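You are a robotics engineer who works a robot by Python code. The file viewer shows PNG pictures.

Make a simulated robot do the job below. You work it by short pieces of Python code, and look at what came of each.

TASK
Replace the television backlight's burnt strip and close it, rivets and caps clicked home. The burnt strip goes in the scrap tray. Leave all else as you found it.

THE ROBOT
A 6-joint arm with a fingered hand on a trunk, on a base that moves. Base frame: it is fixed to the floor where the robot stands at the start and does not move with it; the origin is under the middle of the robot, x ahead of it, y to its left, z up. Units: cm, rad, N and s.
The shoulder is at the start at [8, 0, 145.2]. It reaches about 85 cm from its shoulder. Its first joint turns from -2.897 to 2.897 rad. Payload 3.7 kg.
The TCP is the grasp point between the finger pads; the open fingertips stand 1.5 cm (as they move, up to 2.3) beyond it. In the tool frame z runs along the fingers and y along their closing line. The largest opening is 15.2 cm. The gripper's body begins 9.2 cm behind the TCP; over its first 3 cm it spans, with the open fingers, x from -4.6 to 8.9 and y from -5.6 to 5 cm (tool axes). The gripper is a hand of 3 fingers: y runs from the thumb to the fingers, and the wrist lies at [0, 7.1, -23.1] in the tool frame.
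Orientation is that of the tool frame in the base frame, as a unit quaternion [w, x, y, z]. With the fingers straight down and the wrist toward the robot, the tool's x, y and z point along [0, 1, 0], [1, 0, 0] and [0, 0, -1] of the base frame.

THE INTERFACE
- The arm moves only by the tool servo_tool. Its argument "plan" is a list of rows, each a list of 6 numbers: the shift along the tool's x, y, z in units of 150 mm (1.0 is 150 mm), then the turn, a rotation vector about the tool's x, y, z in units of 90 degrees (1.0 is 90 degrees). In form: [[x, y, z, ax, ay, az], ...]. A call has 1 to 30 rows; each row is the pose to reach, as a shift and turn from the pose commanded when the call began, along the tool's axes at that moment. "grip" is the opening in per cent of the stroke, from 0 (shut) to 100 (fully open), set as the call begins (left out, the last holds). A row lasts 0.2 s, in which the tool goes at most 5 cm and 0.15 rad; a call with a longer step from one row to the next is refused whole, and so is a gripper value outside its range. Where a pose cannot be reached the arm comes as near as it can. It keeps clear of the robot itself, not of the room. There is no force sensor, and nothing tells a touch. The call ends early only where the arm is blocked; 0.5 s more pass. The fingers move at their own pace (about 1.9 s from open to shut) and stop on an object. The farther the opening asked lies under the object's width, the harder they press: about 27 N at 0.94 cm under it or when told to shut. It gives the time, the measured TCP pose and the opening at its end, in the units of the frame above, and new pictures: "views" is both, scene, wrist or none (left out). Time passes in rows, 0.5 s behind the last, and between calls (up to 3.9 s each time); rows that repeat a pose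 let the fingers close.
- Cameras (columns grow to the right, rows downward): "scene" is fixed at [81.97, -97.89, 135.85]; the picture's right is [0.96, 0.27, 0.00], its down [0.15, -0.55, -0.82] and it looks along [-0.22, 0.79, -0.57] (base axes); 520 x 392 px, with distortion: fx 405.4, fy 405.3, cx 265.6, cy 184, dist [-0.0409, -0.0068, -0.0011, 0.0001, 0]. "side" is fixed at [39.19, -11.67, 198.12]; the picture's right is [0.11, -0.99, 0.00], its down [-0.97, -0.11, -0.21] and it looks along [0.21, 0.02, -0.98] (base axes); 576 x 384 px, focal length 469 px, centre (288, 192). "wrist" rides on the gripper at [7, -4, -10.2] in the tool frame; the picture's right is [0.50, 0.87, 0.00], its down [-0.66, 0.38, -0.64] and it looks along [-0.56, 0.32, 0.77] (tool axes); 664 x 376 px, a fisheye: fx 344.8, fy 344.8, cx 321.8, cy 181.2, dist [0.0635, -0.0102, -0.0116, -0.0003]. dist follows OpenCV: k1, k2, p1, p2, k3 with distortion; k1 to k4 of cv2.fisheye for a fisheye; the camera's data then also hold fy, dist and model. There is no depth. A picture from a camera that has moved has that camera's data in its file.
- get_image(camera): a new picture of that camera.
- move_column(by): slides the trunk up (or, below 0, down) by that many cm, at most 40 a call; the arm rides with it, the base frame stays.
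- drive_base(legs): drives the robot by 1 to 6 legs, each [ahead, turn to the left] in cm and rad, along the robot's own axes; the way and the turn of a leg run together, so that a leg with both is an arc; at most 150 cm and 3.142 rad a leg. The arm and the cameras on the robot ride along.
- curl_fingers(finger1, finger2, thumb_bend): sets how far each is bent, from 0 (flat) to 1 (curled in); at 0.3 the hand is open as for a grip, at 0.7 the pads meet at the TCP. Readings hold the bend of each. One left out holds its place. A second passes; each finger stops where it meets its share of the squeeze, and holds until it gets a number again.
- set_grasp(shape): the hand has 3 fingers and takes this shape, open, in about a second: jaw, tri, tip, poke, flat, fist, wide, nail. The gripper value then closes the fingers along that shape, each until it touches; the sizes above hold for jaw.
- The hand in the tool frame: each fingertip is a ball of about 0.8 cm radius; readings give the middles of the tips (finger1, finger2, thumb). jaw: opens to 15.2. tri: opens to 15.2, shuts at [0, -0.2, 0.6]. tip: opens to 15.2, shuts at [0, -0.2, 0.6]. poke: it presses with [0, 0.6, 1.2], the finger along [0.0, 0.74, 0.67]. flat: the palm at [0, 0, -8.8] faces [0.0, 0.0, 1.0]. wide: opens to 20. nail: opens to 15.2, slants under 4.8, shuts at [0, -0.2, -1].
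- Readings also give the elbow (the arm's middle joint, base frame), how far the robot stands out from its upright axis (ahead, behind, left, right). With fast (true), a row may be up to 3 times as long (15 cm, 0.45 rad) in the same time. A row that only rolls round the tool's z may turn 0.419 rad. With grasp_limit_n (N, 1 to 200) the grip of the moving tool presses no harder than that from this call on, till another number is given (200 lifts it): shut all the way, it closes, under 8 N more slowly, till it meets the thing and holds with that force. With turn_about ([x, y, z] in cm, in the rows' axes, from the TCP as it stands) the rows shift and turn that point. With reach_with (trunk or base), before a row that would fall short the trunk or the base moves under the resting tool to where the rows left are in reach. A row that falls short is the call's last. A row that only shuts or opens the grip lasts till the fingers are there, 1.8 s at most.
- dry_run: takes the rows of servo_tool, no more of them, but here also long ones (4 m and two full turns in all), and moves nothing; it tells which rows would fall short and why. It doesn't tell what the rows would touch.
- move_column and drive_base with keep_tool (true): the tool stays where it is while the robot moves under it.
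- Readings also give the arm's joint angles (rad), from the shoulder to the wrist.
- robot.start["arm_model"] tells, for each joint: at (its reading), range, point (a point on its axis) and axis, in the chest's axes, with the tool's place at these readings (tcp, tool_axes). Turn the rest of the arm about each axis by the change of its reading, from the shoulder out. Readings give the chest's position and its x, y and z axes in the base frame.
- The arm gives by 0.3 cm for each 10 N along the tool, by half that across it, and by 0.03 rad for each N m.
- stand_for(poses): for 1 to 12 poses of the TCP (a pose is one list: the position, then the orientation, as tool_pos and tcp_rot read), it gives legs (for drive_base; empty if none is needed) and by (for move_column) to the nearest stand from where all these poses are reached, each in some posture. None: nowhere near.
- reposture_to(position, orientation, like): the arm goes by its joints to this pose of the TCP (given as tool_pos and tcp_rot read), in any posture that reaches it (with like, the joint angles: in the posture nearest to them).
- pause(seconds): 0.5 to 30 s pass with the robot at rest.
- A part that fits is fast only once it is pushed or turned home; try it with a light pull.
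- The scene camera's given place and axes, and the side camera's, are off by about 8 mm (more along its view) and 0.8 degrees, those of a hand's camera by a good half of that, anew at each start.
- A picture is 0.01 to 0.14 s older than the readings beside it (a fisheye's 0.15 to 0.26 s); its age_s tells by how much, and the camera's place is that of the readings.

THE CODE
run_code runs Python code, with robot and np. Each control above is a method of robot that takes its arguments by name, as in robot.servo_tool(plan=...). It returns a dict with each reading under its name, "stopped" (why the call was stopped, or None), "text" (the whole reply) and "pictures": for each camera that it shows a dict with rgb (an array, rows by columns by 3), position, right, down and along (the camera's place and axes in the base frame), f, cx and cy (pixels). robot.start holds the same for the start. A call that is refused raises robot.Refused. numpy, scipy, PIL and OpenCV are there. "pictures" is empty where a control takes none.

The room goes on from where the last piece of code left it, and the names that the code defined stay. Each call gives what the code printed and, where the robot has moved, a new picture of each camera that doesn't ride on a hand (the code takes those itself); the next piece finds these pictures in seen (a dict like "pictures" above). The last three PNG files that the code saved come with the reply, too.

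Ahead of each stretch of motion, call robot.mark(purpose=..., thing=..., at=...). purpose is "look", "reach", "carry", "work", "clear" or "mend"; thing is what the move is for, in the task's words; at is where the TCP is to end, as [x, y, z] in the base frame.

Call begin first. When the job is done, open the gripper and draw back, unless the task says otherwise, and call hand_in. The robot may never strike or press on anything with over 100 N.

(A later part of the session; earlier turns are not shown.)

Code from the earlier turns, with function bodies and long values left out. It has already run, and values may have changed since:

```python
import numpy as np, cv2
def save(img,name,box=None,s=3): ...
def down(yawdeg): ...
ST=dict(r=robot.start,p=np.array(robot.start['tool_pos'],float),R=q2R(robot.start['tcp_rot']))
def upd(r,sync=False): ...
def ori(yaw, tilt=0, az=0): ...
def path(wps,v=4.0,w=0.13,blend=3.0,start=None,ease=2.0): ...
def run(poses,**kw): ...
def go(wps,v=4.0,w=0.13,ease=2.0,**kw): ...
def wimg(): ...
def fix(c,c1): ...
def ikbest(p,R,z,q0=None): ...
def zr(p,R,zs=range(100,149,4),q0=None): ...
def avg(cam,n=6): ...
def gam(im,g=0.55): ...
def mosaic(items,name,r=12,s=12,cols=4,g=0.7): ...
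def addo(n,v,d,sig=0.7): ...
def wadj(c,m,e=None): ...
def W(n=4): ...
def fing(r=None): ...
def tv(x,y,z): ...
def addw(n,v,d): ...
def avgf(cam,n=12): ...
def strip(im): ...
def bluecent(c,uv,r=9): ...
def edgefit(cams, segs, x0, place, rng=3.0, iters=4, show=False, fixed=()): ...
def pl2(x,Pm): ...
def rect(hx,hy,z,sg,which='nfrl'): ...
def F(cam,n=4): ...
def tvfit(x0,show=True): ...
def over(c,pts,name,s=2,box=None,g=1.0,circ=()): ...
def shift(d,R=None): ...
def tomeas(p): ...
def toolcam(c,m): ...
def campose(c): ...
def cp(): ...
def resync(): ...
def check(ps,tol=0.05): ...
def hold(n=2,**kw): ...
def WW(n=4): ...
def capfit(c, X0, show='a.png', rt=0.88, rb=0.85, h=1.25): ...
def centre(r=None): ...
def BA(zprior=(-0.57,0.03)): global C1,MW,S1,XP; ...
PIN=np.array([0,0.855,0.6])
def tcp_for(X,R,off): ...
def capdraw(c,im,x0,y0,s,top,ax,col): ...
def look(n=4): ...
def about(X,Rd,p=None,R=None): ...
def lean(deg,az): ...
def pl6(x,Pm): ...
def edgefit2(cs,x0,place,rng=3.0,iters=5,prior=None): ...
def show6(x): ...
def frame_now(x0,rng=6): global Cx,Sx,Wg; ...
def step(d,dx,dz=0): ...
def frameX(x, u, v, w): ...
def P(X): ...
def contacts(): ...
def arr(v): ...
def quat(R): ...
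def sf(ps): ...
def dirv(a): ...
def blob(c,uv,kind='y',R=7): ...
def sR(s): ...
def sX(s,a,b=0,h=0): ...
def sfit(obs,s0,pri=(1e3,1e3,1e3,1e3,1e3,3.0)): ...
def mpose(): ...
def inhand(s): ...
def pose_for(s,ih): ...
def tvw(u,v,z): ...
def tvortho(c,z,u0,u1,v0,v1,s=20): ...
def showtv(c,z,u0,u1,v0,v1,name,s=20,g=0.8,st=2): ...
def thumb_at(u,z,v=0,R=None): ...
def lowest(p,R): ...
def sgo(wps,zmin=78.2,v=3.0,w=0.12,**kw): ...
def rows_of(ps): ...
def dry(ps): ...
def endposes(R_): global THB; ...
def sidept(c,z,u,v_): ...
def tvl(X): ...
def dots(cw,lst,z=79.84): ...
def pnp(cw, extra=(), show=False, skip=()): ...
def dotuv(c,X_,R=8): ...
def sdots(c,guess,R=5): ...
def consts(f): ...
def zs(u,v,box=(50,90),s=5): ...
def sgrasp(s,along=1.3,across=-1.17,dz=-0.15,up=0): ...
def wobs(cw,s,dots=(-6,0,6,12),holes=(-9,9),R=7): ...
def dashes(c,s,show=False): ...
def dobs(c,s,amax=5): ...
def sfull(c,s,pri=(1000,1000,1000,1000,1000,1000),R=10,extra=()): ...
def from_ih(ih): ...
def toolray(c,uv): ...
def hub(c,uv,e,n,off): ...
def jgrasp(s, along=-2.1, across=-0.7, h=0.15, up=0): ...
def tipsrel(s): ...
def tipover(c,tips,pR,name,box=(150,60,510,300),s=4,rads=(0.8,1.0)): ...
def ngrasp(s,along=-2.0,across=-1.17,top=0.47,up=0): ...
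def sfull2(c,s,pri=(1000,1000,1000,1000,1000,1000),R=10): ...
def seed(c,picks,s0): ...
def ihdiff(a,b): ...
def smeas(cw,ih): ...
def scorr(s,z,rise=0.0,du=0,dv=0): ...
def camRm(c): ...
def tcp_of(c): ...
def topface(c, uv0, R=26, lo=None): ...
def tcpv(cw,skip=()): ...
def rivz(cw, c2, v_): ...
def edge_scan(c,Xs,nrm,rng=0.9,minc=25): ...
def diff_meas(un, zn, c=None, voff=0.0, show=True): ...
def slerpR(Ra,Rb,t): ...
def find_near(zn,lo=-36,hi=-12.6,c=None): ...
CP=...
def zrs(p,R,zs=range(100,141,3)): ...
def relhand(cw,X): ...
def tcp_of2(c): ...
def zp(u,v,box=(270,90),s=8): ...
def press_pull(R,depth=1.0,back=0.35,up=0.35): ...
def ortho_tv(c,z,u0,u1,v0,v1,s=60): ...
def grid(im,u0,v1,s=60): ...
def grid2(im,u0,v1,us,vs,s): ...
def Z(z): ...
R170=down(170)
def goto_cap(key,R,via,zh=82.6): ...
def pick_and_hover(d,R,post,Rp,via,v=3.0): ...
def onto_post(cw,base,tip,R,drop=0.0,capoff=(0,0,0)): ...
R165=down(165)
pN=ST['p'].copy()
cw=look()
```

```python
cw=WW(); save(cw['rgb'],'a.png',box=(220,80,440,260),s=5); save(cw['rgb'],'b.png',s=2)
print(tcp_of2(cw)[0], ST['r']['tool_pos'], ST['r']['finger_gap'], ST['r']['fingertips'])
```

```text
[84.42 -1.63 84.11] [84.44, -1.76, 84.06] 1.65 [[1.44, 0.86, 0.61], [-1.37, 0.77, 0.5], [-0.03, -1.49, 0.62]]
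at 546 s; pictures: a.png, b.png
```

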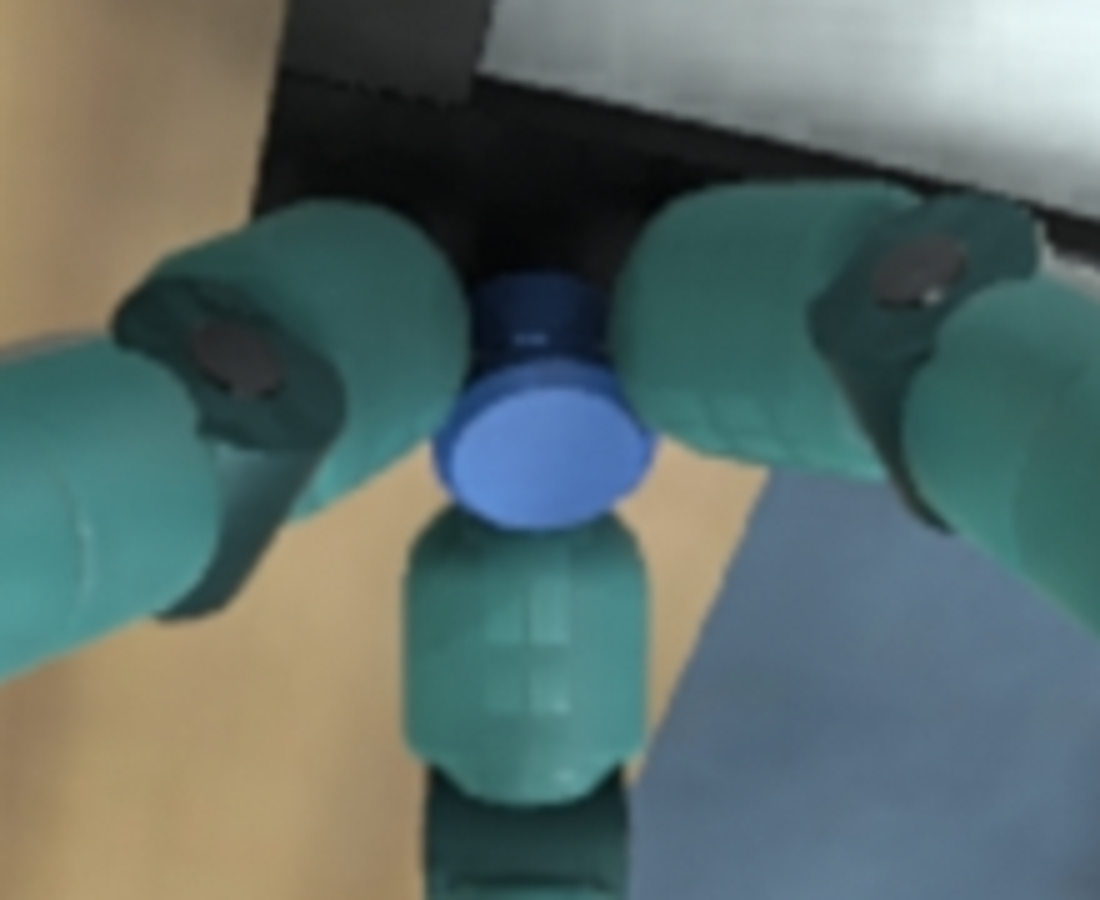

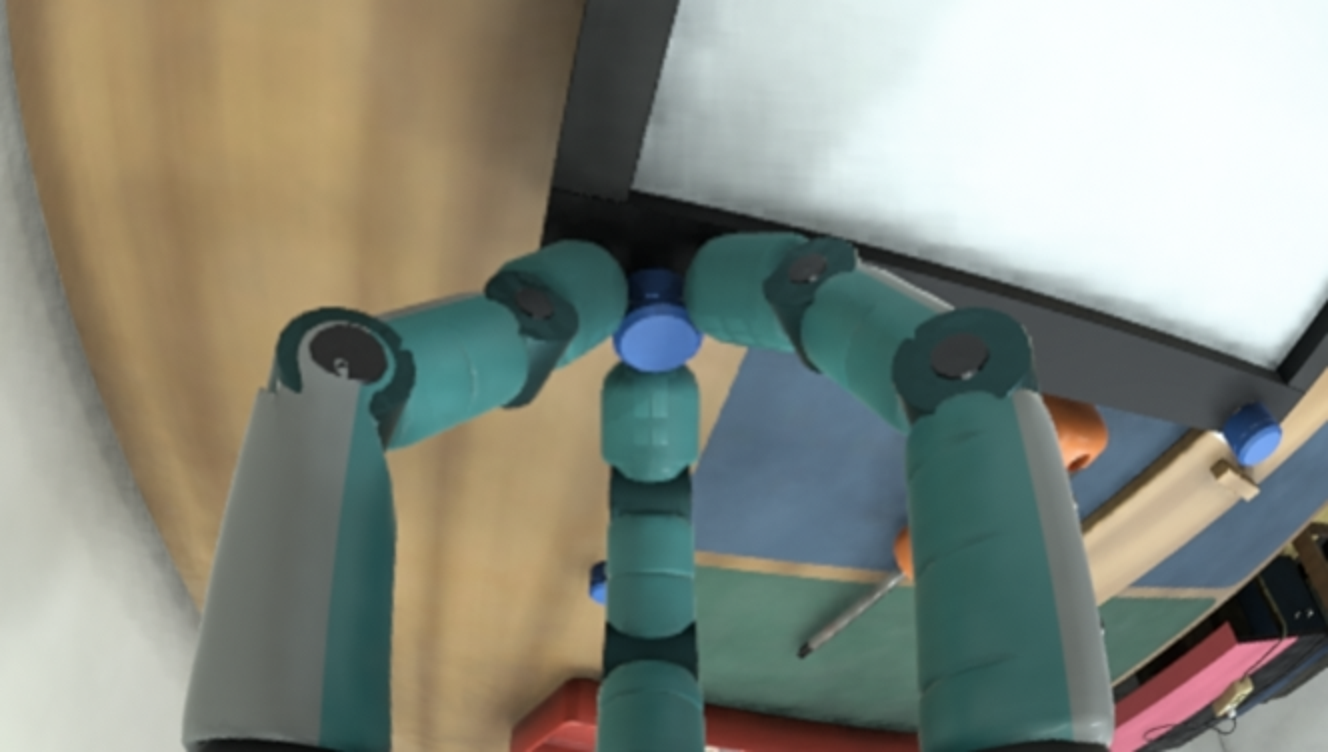

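```python
robot.mark(purpose='work',thing='cap',at=[84.4,-1.7,83.5])
go([(pN+np.array([0,0,-0.3]),R165)],v=0.3)
c0=WW(); save(c0['rgb'],'a.png',box=(220,80,440,260),s=5)
hold(2,grip=17,grasp_limit_n=200)
go([(np.r_[pN[:2],85.7],R165)],v=1.0)
c1=look(); save(c1['rgb'],'b.png',box=(220,80,440,260),s=5)
X=capfit(c1,[84.42,-1.65,83.14],'c.png',rt=.9,rb=.88); print(np.round(tcp_of2(c1)[0],2), ST['r']['tool_pos'])
```

```text
t 547.5 at [84.43 -1.72 83.4 ] err [ 0.02 -0.06 -0.25] rot 0.011 gap 1.68 q [-0.51  1.13  0.83 -0.27 -1.31 -2.73]
t 548.7 at [84.41 -1.68 83.36] err [-0.   -0.02 -0.29] rot 0.011 gap 2.51 q [-0.51  1.13  0.83 -0.27 -1.31 -2.73]
t 549.9 at [84.4  -1.68 85.58] err [-0.01 -0.02 -0.12] rot 0.011 gap 2.59 q [-0.51  1.16  0.84 -0.27 -1.36 -2.75]
cap [84.36 -1.71 83.14] med 0.36 rel hand [-0.1  -0.11 -2.48]
[84.48 -1.72 85.64] [84.4, -1.68, 85.55]
at 550 s; pictures: scene, side, a.png, b.png, c.png
```

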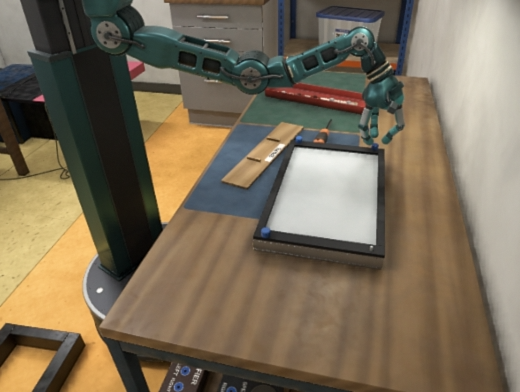

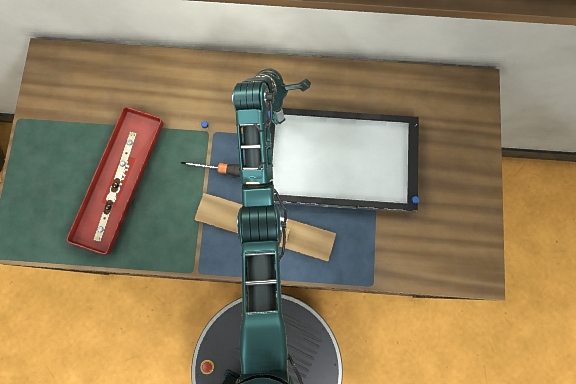

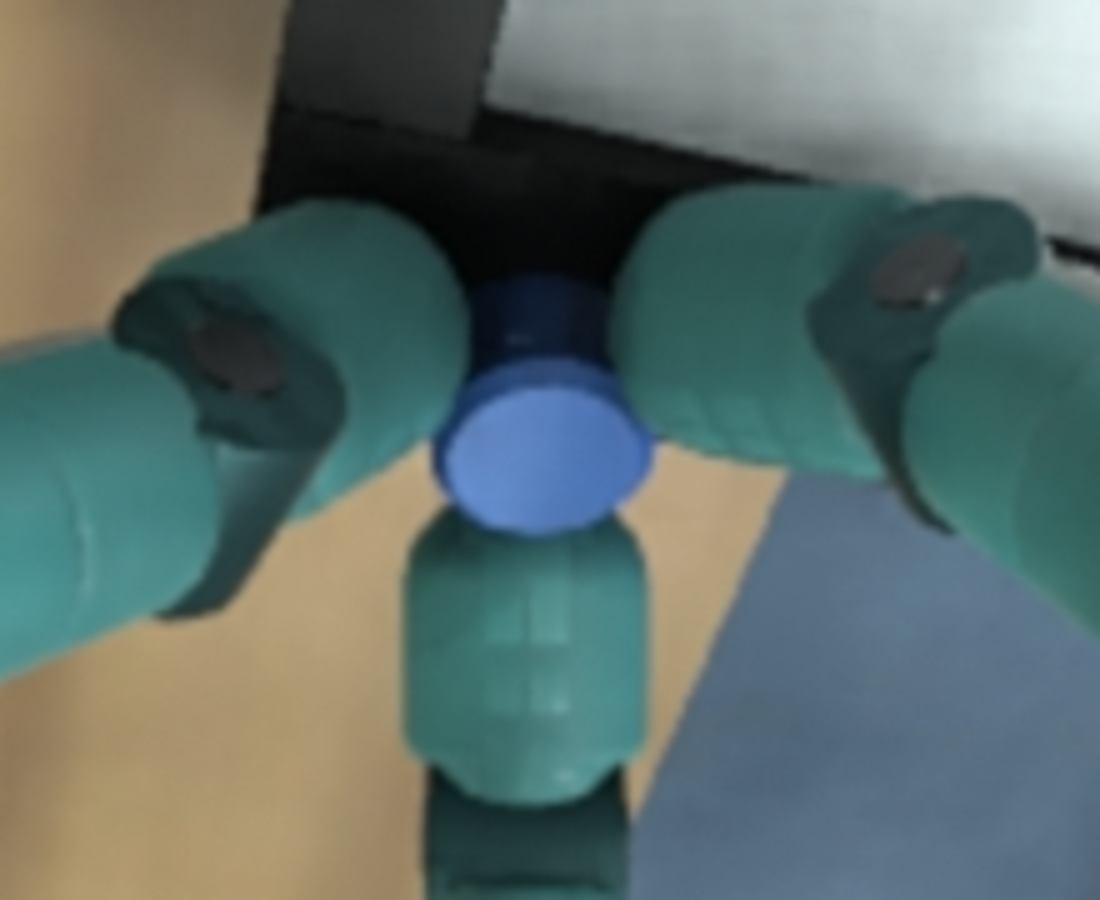

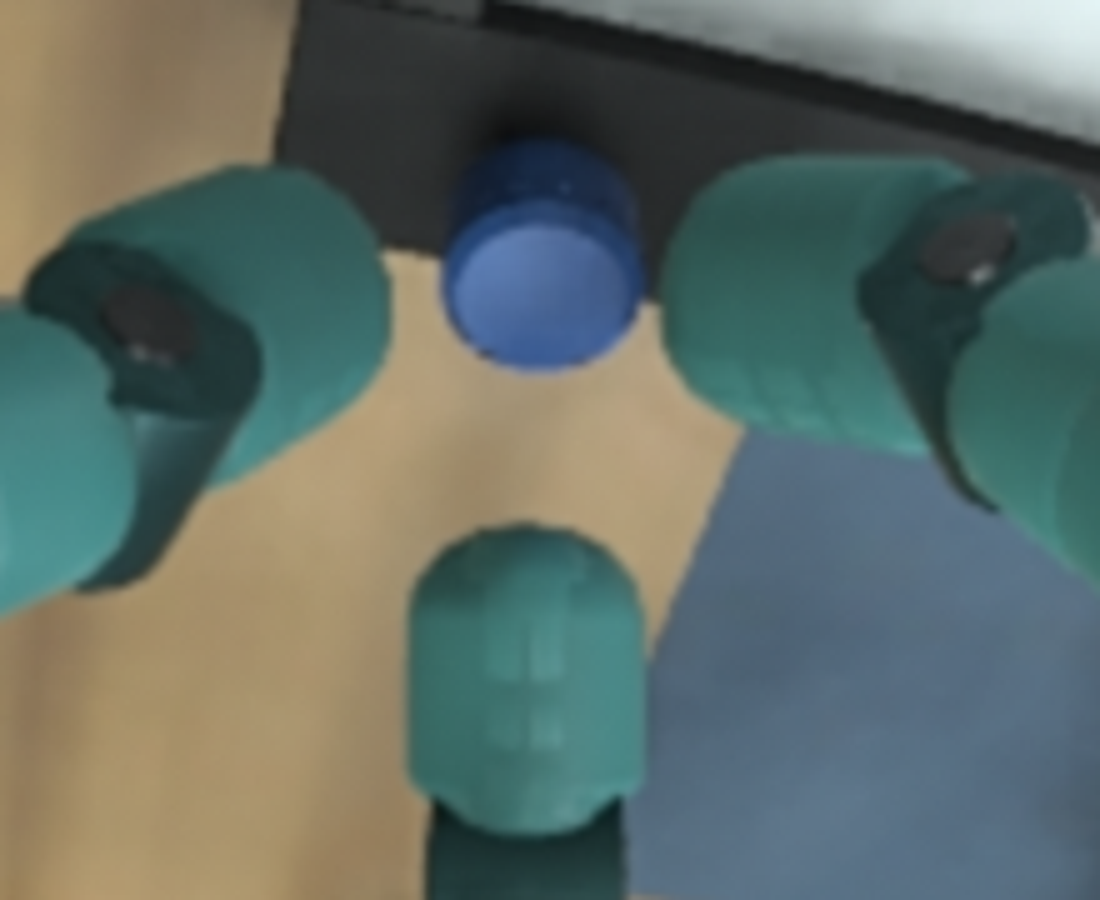

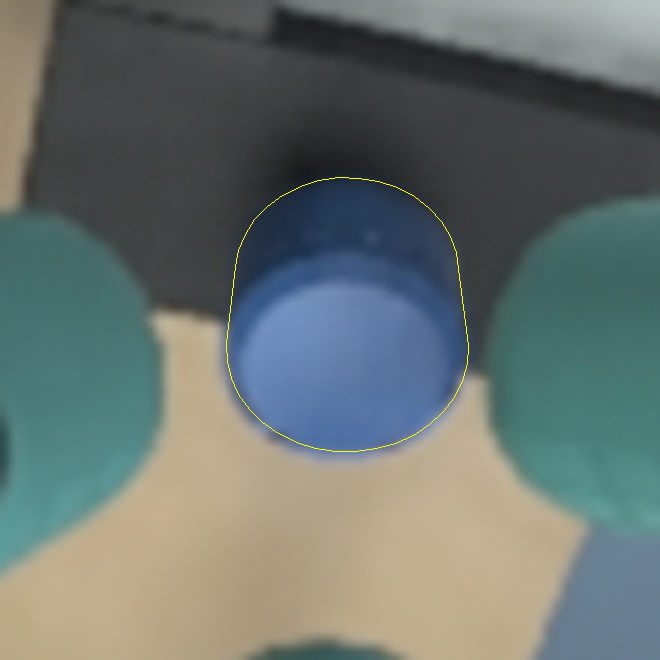

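```python
robot.mark(purpose='work',thing='cap',at=[84.3,-1.7,84.7])
hold(1,grip=0)
pF=np.array([pN[0]-0.1,pN[1],0])
go([(pF+[0,0,83.7],R165)],v=0.5)
r=ST['r']; print(r['tool_pos'],r['chest axes'][2],r['fingertips'])
c2=WW(); save(c2['rgb'],'a.png',box=(220,80,440,260),s=5); print(np.round(tcp_of2(c2)[0],2))
```

```text
t 551.9 at [84.4  -1.68 85.54] err [-0.01 -0.02 -0.16] rot 0.011 gap 0.0 q [-0.51  1.16  0.84 -0.27 -1.35 -2.75]
t 553.3 at [84.24 -1.57 84.83] err [-0.07  0.09  1.13] rot 0.019 gap 0.0 q [-0.51  1.14  0.84 -0.27 -1.33 -2.74]
[84.24, -1.57, 84.83] [-0.0033, -0.0002, 1.0] [[0.47, 0.35, 0.6], [-0.56, 0.33, 0.63], [-0.02, -0.67, 0.6]]
[84.39 -1.85 84.83]
at 553 s; pictures: scene, side, a.png
```

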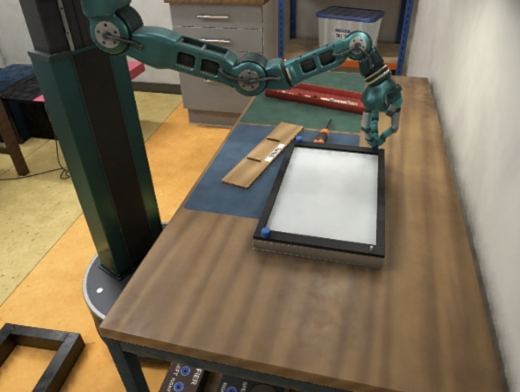

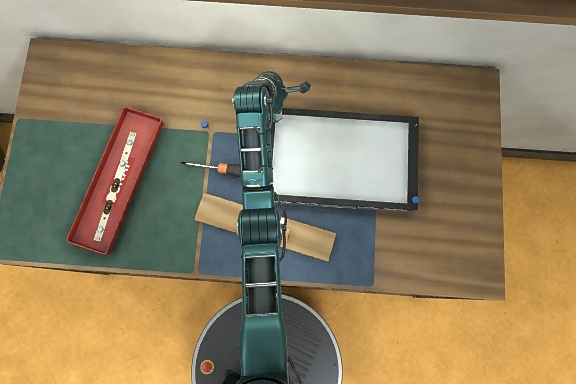

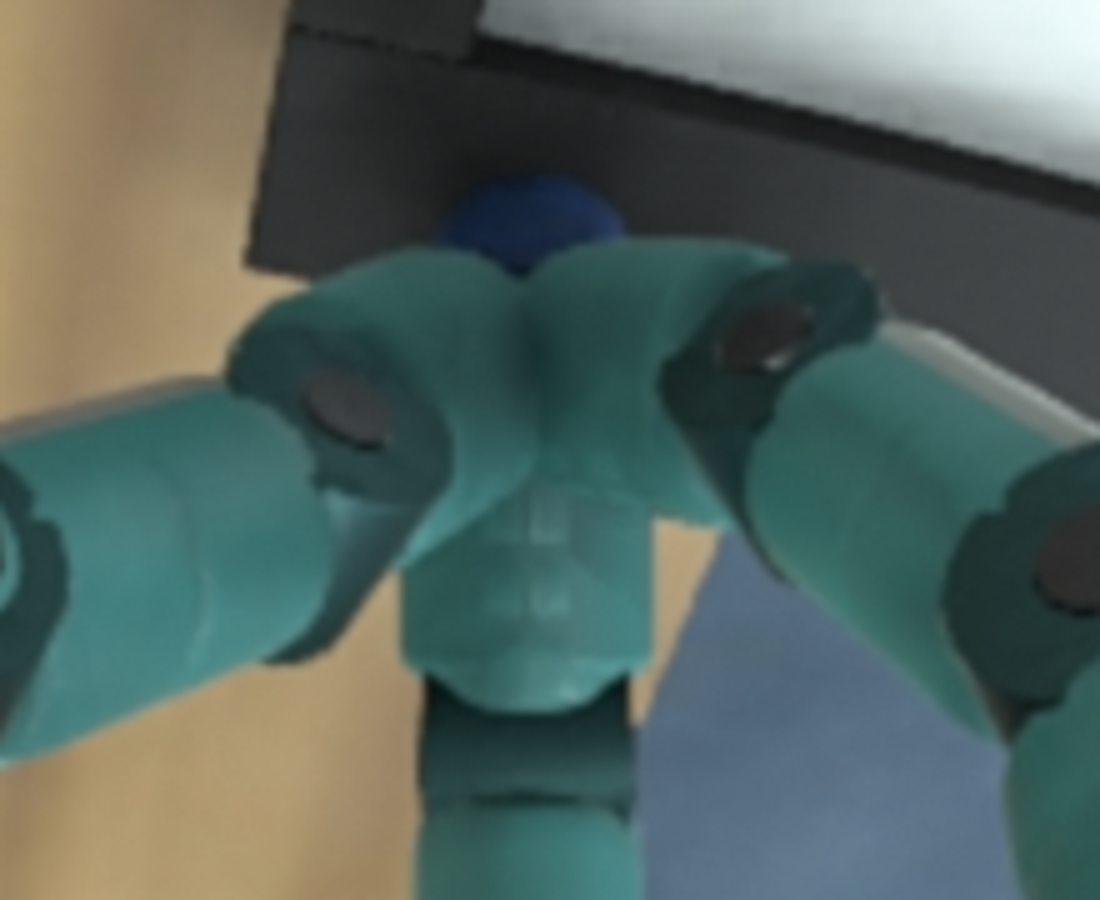

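```python
robot.mark(purpose='work',thing='cap',at=[84.4,-1.7,84.2])
go([(pF+[0,0,85.5],R165)],v=0.9)
hold(1,grip=17)
go([(pF+[0.03,0,83.8],R165)],v=0.8)
hold(4,grip=6.5,grasp_limit_n=2)
ca=look(); print(ST['r']['fingertips'],ST['r']['tool_pos'])
go([(ST['p']+[0,0,0.65],R165)],v=0.15)
cb=look(); print(ST['r']['fingertips'],ST['r']['tool_pos'])
save(ca['rgb'],'a.png',box=(220,80,440,260),s=5); save(cb['rgb'],'b.png',box=(220,80,440,260),s=5)
```

```text
t 554.5 at [84.16 -1.64 85.3 ] err [-0.15  0.02 -0.2 ] rot 0.010 gap 0.0 q [-0.51  1.15  0.86 -0.27 -1.36 -2.75]
t 555.5 at [84.17 -1.63 85.3 ] err [-0.14  0.03 -0.2 ] rot 0.010 gap 2.43 q [-0.51  1.15  0.86 -0.27 -1.36 -2.75]
t 556.6 at [84.25 -1.68 83.71] err [-0.09 -0.02 -0.09] rot 0.010 gap 2.5 q [-0.51  1.13  0.84 -0.27 -1.32 -2.74]
t 558.0 at [84.24 -1.71 83.68] err [-0.1  -0.05 -0.12] rot 0.010 gap 1.58 q [-0.51  1.13  0.84 -0.27 -1.32 -2.74]
[[1.45, 0.77, 0.61], [-1.22, 0.69, 0.69], [-0.03, -1.72, 0.64]] [84.24, -1.71, 83.68]
t 560.2 at [84.31 -1.62 84.28] err [-0.03  0.04 -0.17] rot 0.010 gap 1.53 q [-0.51  1.14  0.85 -0.27 -1.33 -2.74]
[[1.15, 0.74, 0.51], [-1.04, 0.55, 0.63], [0.0, -1.36, 0.45]] [84.31, -1.64, 84.28]
at 561 s; pictures: scene, side, a.png, b.png
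```

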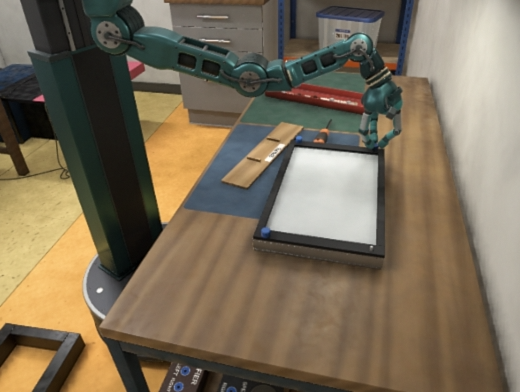

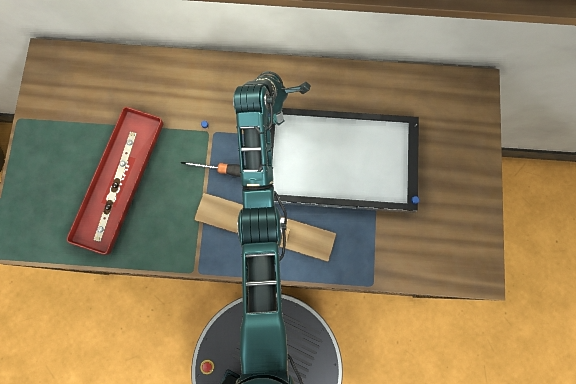

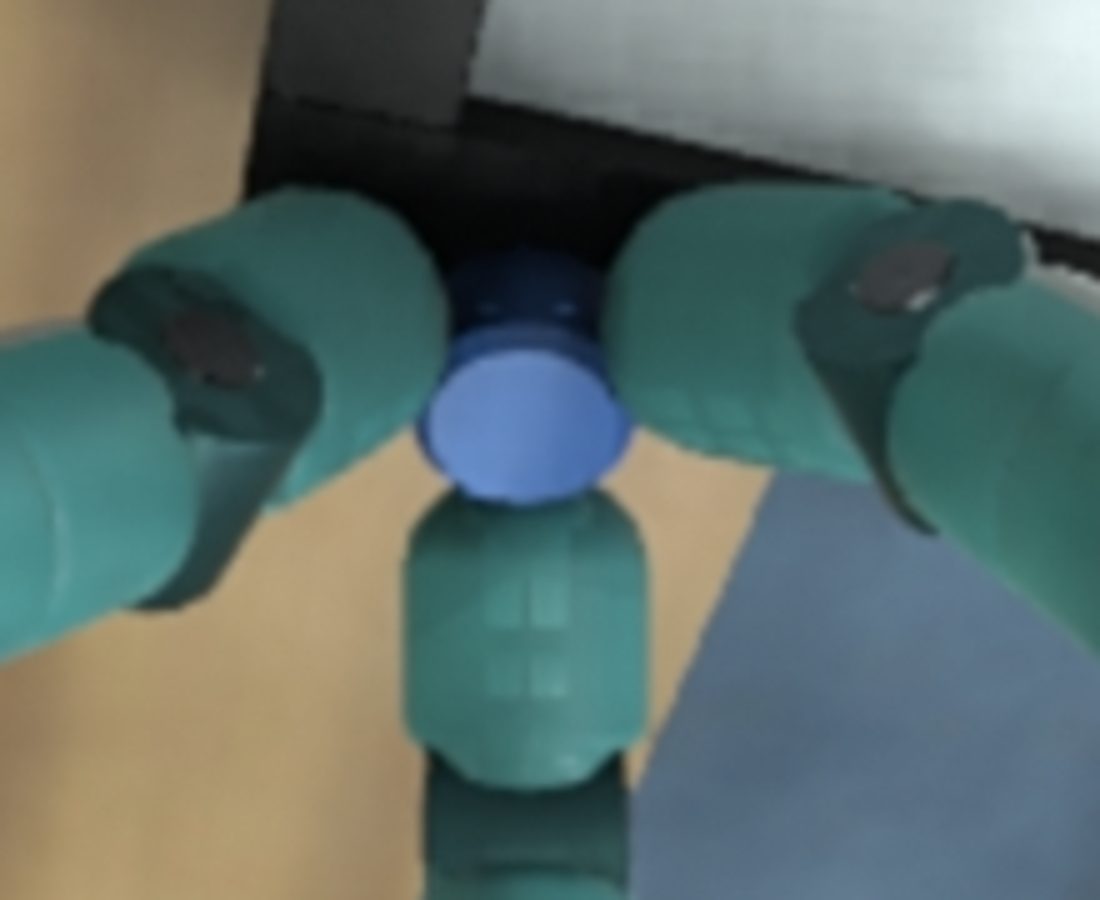

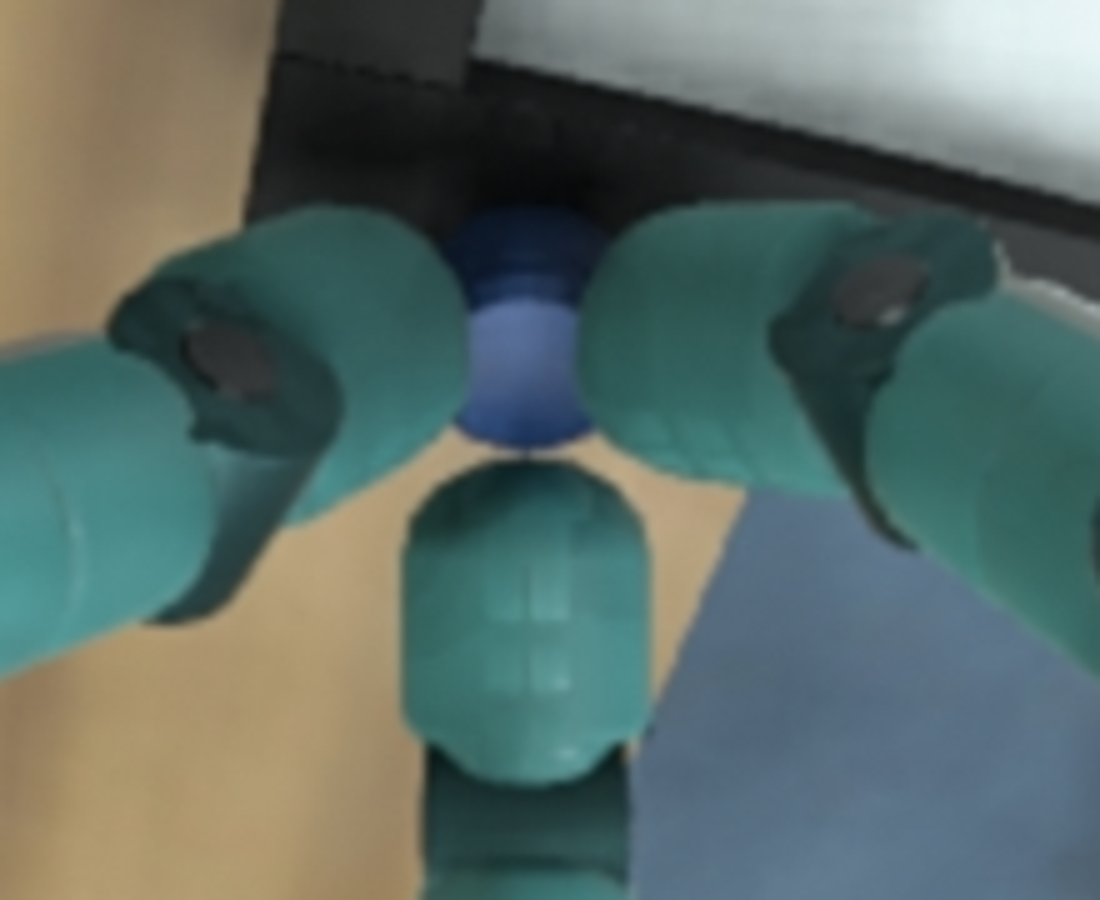

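```python
print({k:v for k,v in ST['r'].items() if k not in('text','pictures')})
for k,v in list(globals().items()):
    if isinstance(v,np.ndarray) and v.shape==(3,3) and k[0]=='R' and abs(np.linalg.det(v)-1)<1e-3:
        z=v[:,2];y=v[:,1]
        tl=np.degrees(np.arccos(-z[2]))
        if 5<tl<20: print(k,'tilt',round(tl,1),'az',round(np.degrees(np.arctan2(z[1],z[0])),1),'yaw',round(np.degrees(np.arctan2(y[1],y[0])),1))
print(PIN)
for tilt in (9,10,11,12,13,15):
    for yaw in (135,140,145):
        R=ori(yaw,tilt,yaw-180+4)
        for zc in (82.6,85.6):
            p=np.array([85.7,-40.2,zc])-R@np.array([0,.92,.6])
            print(tilt,yaw,zc,zrs(p,R,range(100,121,2)),end=' | ')
        print()
```

```text
{'stopped': None, 'time_s': 560.7, 'tool_pos': [84.31, -1.64, 84.28], 'tcp_rot': [0.003, -0.612, 0.791, 0.001], 'finger_gap': 1.53, 'shape': 'jaw', 'bend': [0.68, 0.68, 0.66], 'fingertips': [[1.15, 0.74, 0.51], [-1.04, 0.55, 0.63], [0.0, -1.36, 0.45]], 'joint angles': [-0.508, 1.138, 0.0, 0.845, -0.271, -1.333, -2.742], 'elbow': [52.12, -4.09, 99.93], 'trunk travel left (down, up)': [-47.2, 36.8], 'robot x, y, heading': [12.68, -7.19, -0.344], 'stands out': [72.3, 26.8, 34.2, 30.4], 'chest position': [12.76, -6.98, 111.14], 'chest axes': [[0.9431, -0.3325, 0.0], [0.3325, 0.9431, 0.0001], [0.0, 0.0, 1.0]]}
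R tilt 6.5 az 103.7 yaw 122.0
RFR tilt 15.0 az -27.0 yaw 144.7
Rp tilt 10.2 az 78.0 yaw 132.3
code257:6: RuntimeWarning: invalid value encountered in arccos
  tl=np.degrees(np.arccos(-z[2]))
[0.   0.85 0.6 ]
9 135 82.6 none | 9 135 85.6 none | 
9 140 82.6 none | 9 140 85.6 none | 
9 145 82.6 none | 9 145 85.6 none | 
10 135 82.6 none | 10 135 85.6 none | 
10 140 82.6 none | 10 140 85.6 none | 
10 145 82.6 none | 10 145 85.6 none | 
11 135 82.6 none | 11 135 85.6 none | 
11 140 82.6 none | 11 140 85.6 none | 
11 145 82.6 none | 11 145 85.6 none | 
12 135 82.6 none | 12 135 85.6 none | 
12 140 82.6 none | 12 140 85.6 none | 
12 145 82.6 none | 12 145 85.6 none | 
13 135 82.6 none | 13 135 85.6 none | 
13 140 82.6 none | 13 140 85.6 none | 
13 145 82.6 none | 13 145 85.6 none | 
15 135 82.6 none | 15 135 85.6 none | 
15 140 82.6 z 100 108 | 15 140 85.6 z 102 112 | 
15 145 82.6 z 100 110 | 15 145 85.6 z 100 114 |
at 561 s; pictures: none, as the robot has not moved
```

```python
PN2=np.array([0,.93,.6])
for tilt in (16,17,18,20):
    R=ori(143,tilt,-37)
    for zc in (81.8,85.8):
        p=np.array([85.7,-40.2,zc])-R@PN2
        print('FR',tilt,zc,zrs(p,R,range(100,121,2)),end=' | ')
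    for yaw in (175,185):
        R=ori(yaw,tilt,yaw-180)
        for zc in (78.8,82.5):
            p=np.array([81.5,15.5,zc])-R@PN2
            print('d',yaw,zc,zrs(p,R,range(100,121,2)),end=' | ')
    print()
```

```text
FR 16 81.8 z 100 110 | FR 16 85.8 z 100 114 | d 175 78.8 z 100 120 | d 175 82.5 z 100 120 | d 185 78.8 z 100 120 | d 185 82.5 z 100 120 | 
FR 17 81.8 z 100 112 | FR 17 85.8 z 100 116 | d 175 78.8 z 100 120 | d 175 82.5 z 100 120 | d 185 78.8 z 100 120 | d 185 82.5 z 100 120 | 
FR 18 81.8 z 100 114 | FR 18 85.8 z 100 118 | d 175 78.8 z 100 120 | d 175 82.5 z 100 120 | d 185 78.8 z 100 120 | d 185 82.5 z 100 120 | 
FR 20 81.8 z 100 116 | FR 20 85.8 z 100 120 | d 175 78.8 z 100 120 | d 175 82.5 z 100 120 | d 185 78.8 z 100 120 | d 185 82.5 z 100 120 |
at 561 s; pictures: none, as the robot has not moved
```

```python
RD4=ori(175,17,-5); RF4=ori(143,17,-37)
def pin2tcp(X,R): return np.array(X,float)-R@PN2
wps=[(ST['p']+[0,0,2.2],R165),(pin2tcp([82.5,8,85.5],RD4),RD4),(pin2tcp([81.5,15.5,81.8],RD4),RD4)]
t=dry(path(wps,v=2.6)+[(pin2tcp([81.5,15.5,78.8],RD4),RD4)]); print(t)
if 'every row' in t:
    robot.mark(purpose='reach',thing='cap',at=[float(v) for v in np.round(pin2tcp([81.5,15.5,78.9],RD4),1)])
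    go(wps,v=2.6,grip=24,grasp_limit_n=200)
    cw=look(); save(cw['rgb'],'c.png',s=2)
    X=capfit(cw,CP['d'],'a.png',rt=.9,rb=.88); pt_,Rt_=tcp_of2(cw); print('pin',np.round(pt_+Rt_@PN2,2),ST['r']['fingertips'],ST['r']['bend'])
```

```text
every row is in reach
fingertips at the last pose, as now bent (base frame): [[81.5, 14.3, 78.9], [81.8, 16.6, 78.9], [83.6, 15.4, 79.5]]
t 563.2 at [82.19 15.26 82.5 ] err [-0.02 -0.18 -0.15] rot 0.001 gap 3.57 q [-0.84  0.95  1.07 -0.53 -1.17 -2.57]
cap [81.39 15.53 79.11] med 0.85 rel hand [-0.75  0.1  -3.38]
pin [81.46 15.37 81.67] [[2.35, 1.29, 0.55], [-2.25, 1.24, 0.63], [-0.01, -2.65, 0.63]] [0.61, 0.6, 0.61]
at 564 s; pictures: scene, side, c.png, a.png
```

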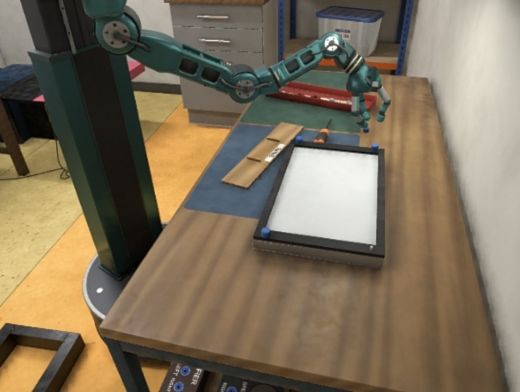

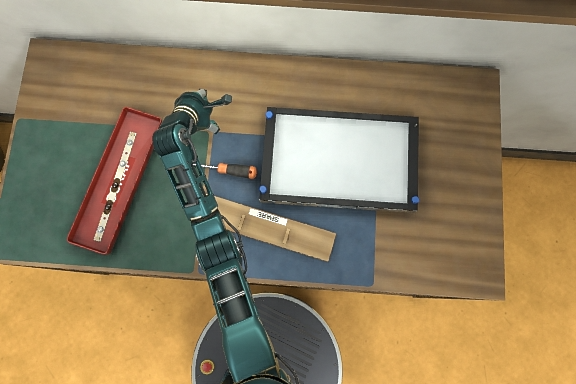

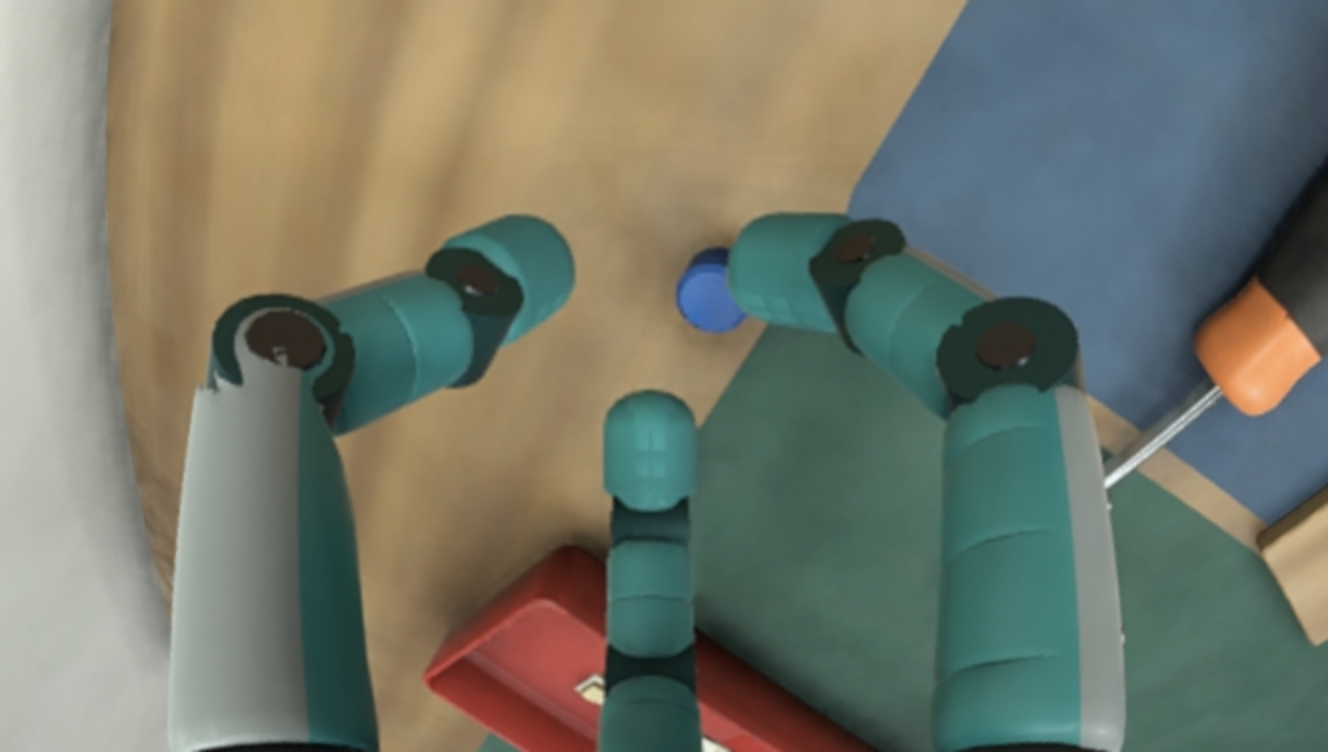

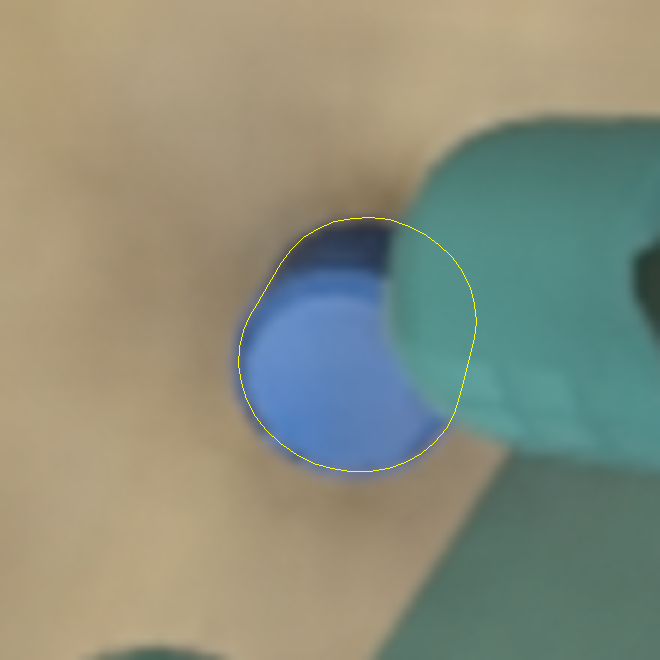

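```python
pin=pt_+Rt_@PN2
d=np.array([X[0]+0.03,X[1],78.88])-pin; print(d)
p0=ST['p'].copy()
go([(p0+[d[0],d[1],-1.0],RD4),(p0+d,RD4)],v=0.8,grip=21)
cw=look(); save(cw['rgb'],'c.png',box=(220,80,440,260),s=5)
X2=capfit(cw,CP['d'],'a.png',rt=.9,rb=.88); pt_,Rt_=tcp_of2(cw); print('pin',np.round(pt_+Rt_@PN2,2),ST['r']['fingertips'],ST['r']['bend'],ST['r']['chest axes'][2])
print('cap in tool',np.round(Rt_.T@(X2-[0,0,.25]-pt_),2))
```

```text
[-0.04  0.16 -2.79]
t 565.0 at [82.04 15.68 79.83] err [-0.13  0.08 -0.02] rot 0.001 gap 3.19 q [-0.84  0.93  1.02 -0.55 -1.1  -2.52]
cap [81.47 15.65 79.11] med 0.85 rel hand [-0.71 -0.07 -0.75]
pin [81.5  15.67 79.04] [[2.03, 1.22, 0.6], [-2.08, 1.22, 0.63], [0.01, -2.39, 0.63]] [0.62, 0.62, 0.61] [-0.0004, -0.0001, 1.0]
cap in tool [0.02 1.02 0.77]
at 566 s; pictures: scene, side, c.png, a.png
```

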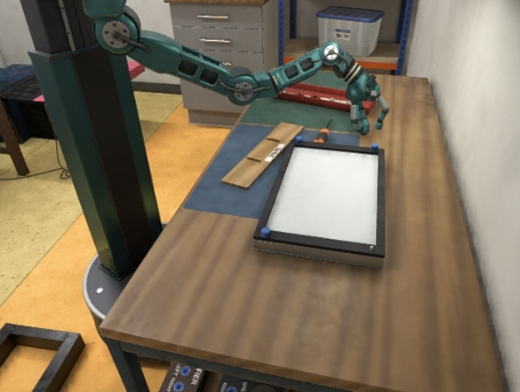

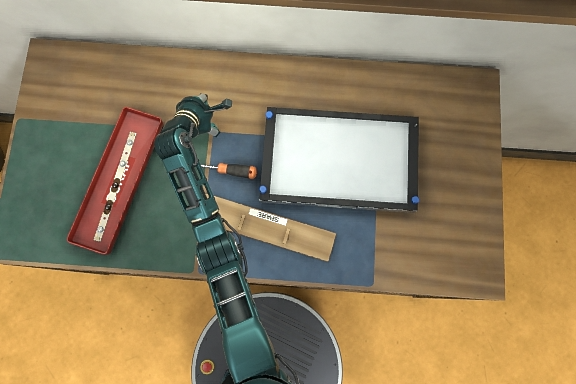

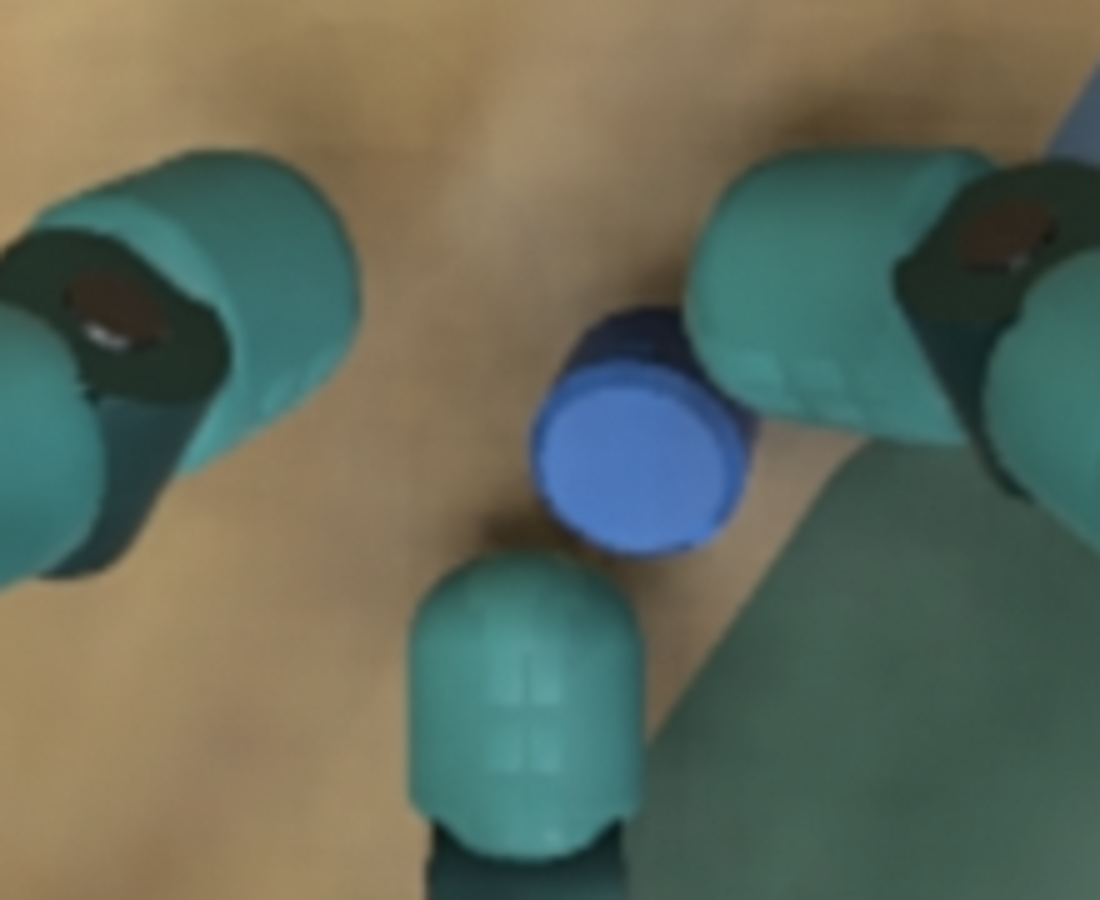

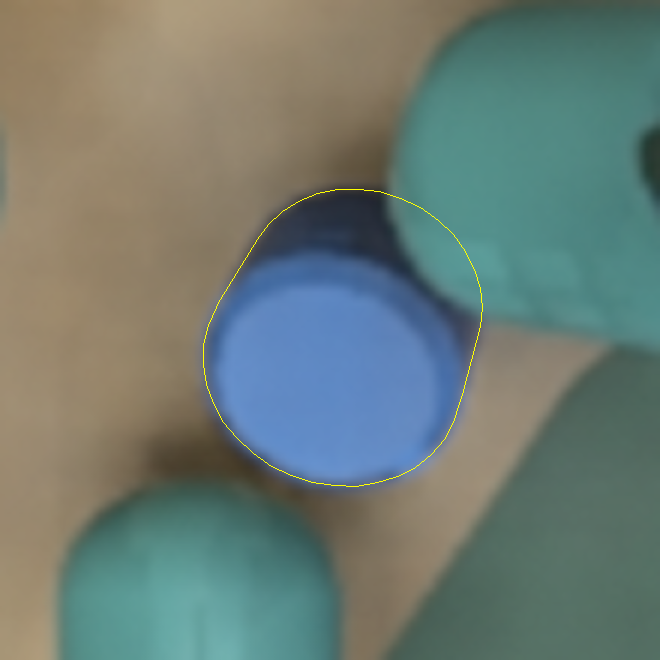

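```python
r=upd(robot.curl_fingers(finger1=0.685,finger2=0.685)); print(r['fingertips'],r['bend'],r['tool_pos'])
cA=WW(); save(cA['rgb'],'a.png',box=(220,80,440,260),s=5)
robot.mark(purpose='carry',thing='cap',at=[float(v) for v in np.round(pin2tcp([85.7,-40.2,85.3],RF4),1)])
X3=capfit(cA,CP['d'],'b.png',rt=.9,rb=.88); pt_,Rt_=tcp_of2(cA); CAPT=Rt_.T@(X3-pt_); print('cap top in tool',CAPT)
```

```text
[[1.64, 1.02, 0.8], [-1.62, 1.0, 0.84], [0.01, -2.39, 0.63]] [0.64, 0.63, 0.61] [82.21, 15.76, 80.06]
cap [81.66 15.99 79.11] med 0.6 rel hand [-0.56  0.2  -0.99]
cap top in tool [-0.26  0.89  0.79]
at 567 s; pictures: scene, side, a.png, b.png
```

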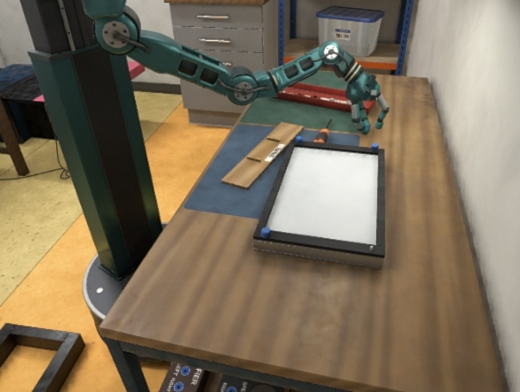

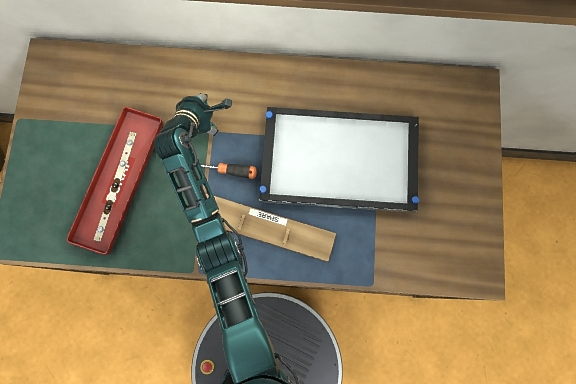

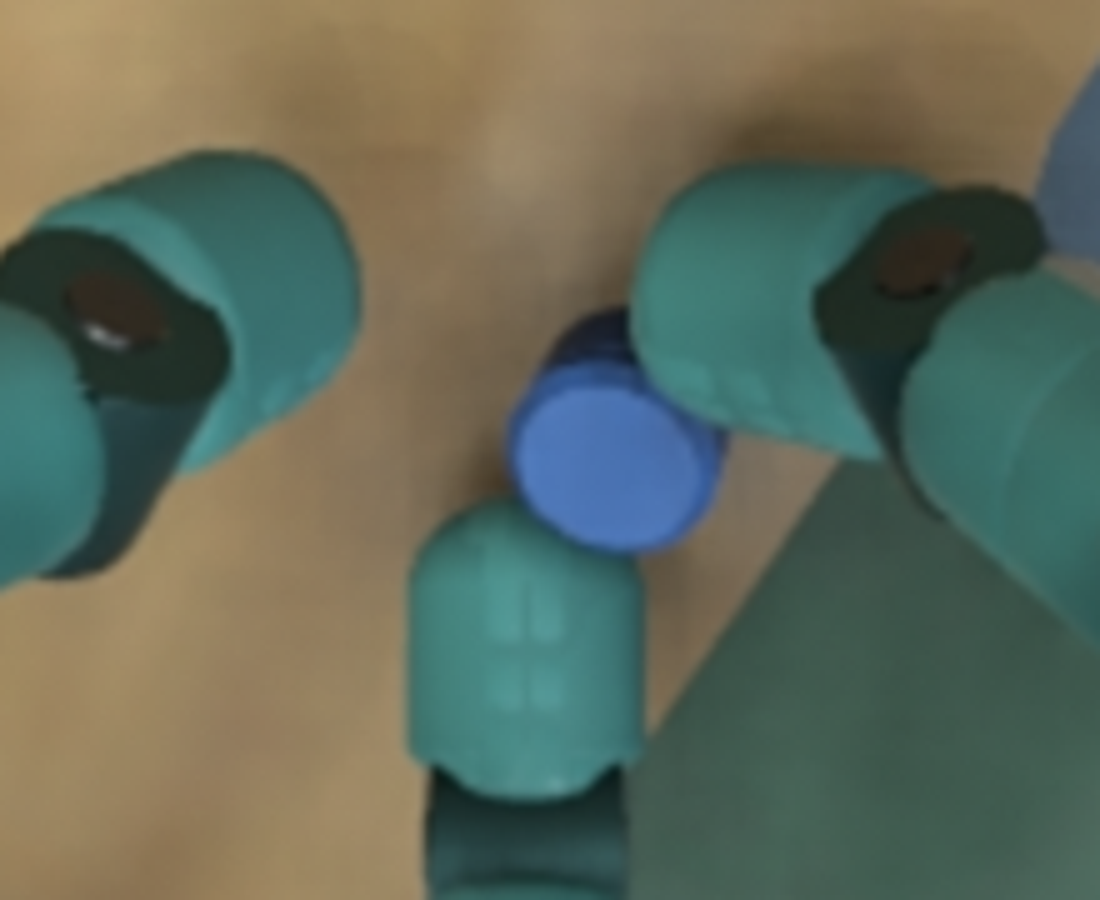

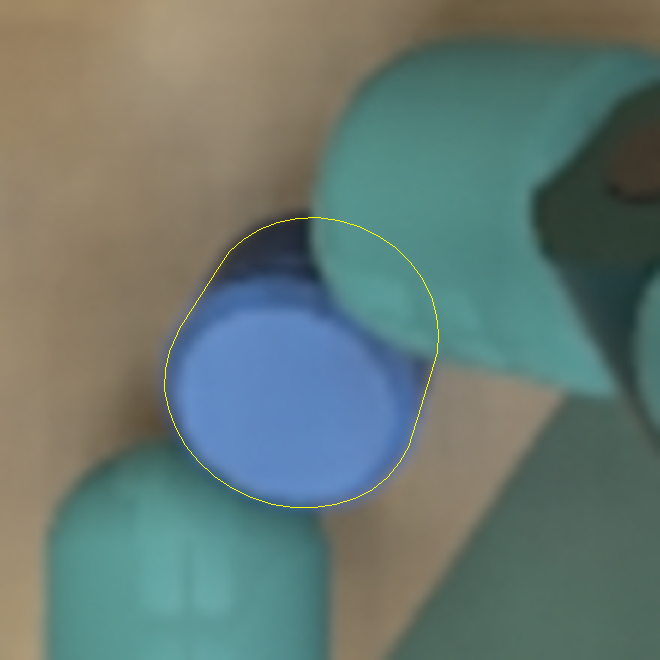

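```python
go([(ST['p']+[0,0,2.0],RD4)],v=0.7)
cB=look(); save(cB['rgb'],'a.png',box=(220,80,440,260),s=5); print(ST['r']['fingertips'],ST['r']['bend'])
pt_,Rt_=tcp_of2(cB)
```

```text
t 568.3 at [82.21 15.69 81.69] err [ 0.04  0.09 -0.16] rot 0.003 gap 2.57 q [-0.84  0.95  1.05 -0.54 -1.14 -2.55]
[[1.99, 1.23, 1.06], [-1.97, 1.21, 1.07], [0.01, -2.39, 0.63]] [0.61, 0.61, 0.62]
at 569 s; pictures: scene, side, a.png
```

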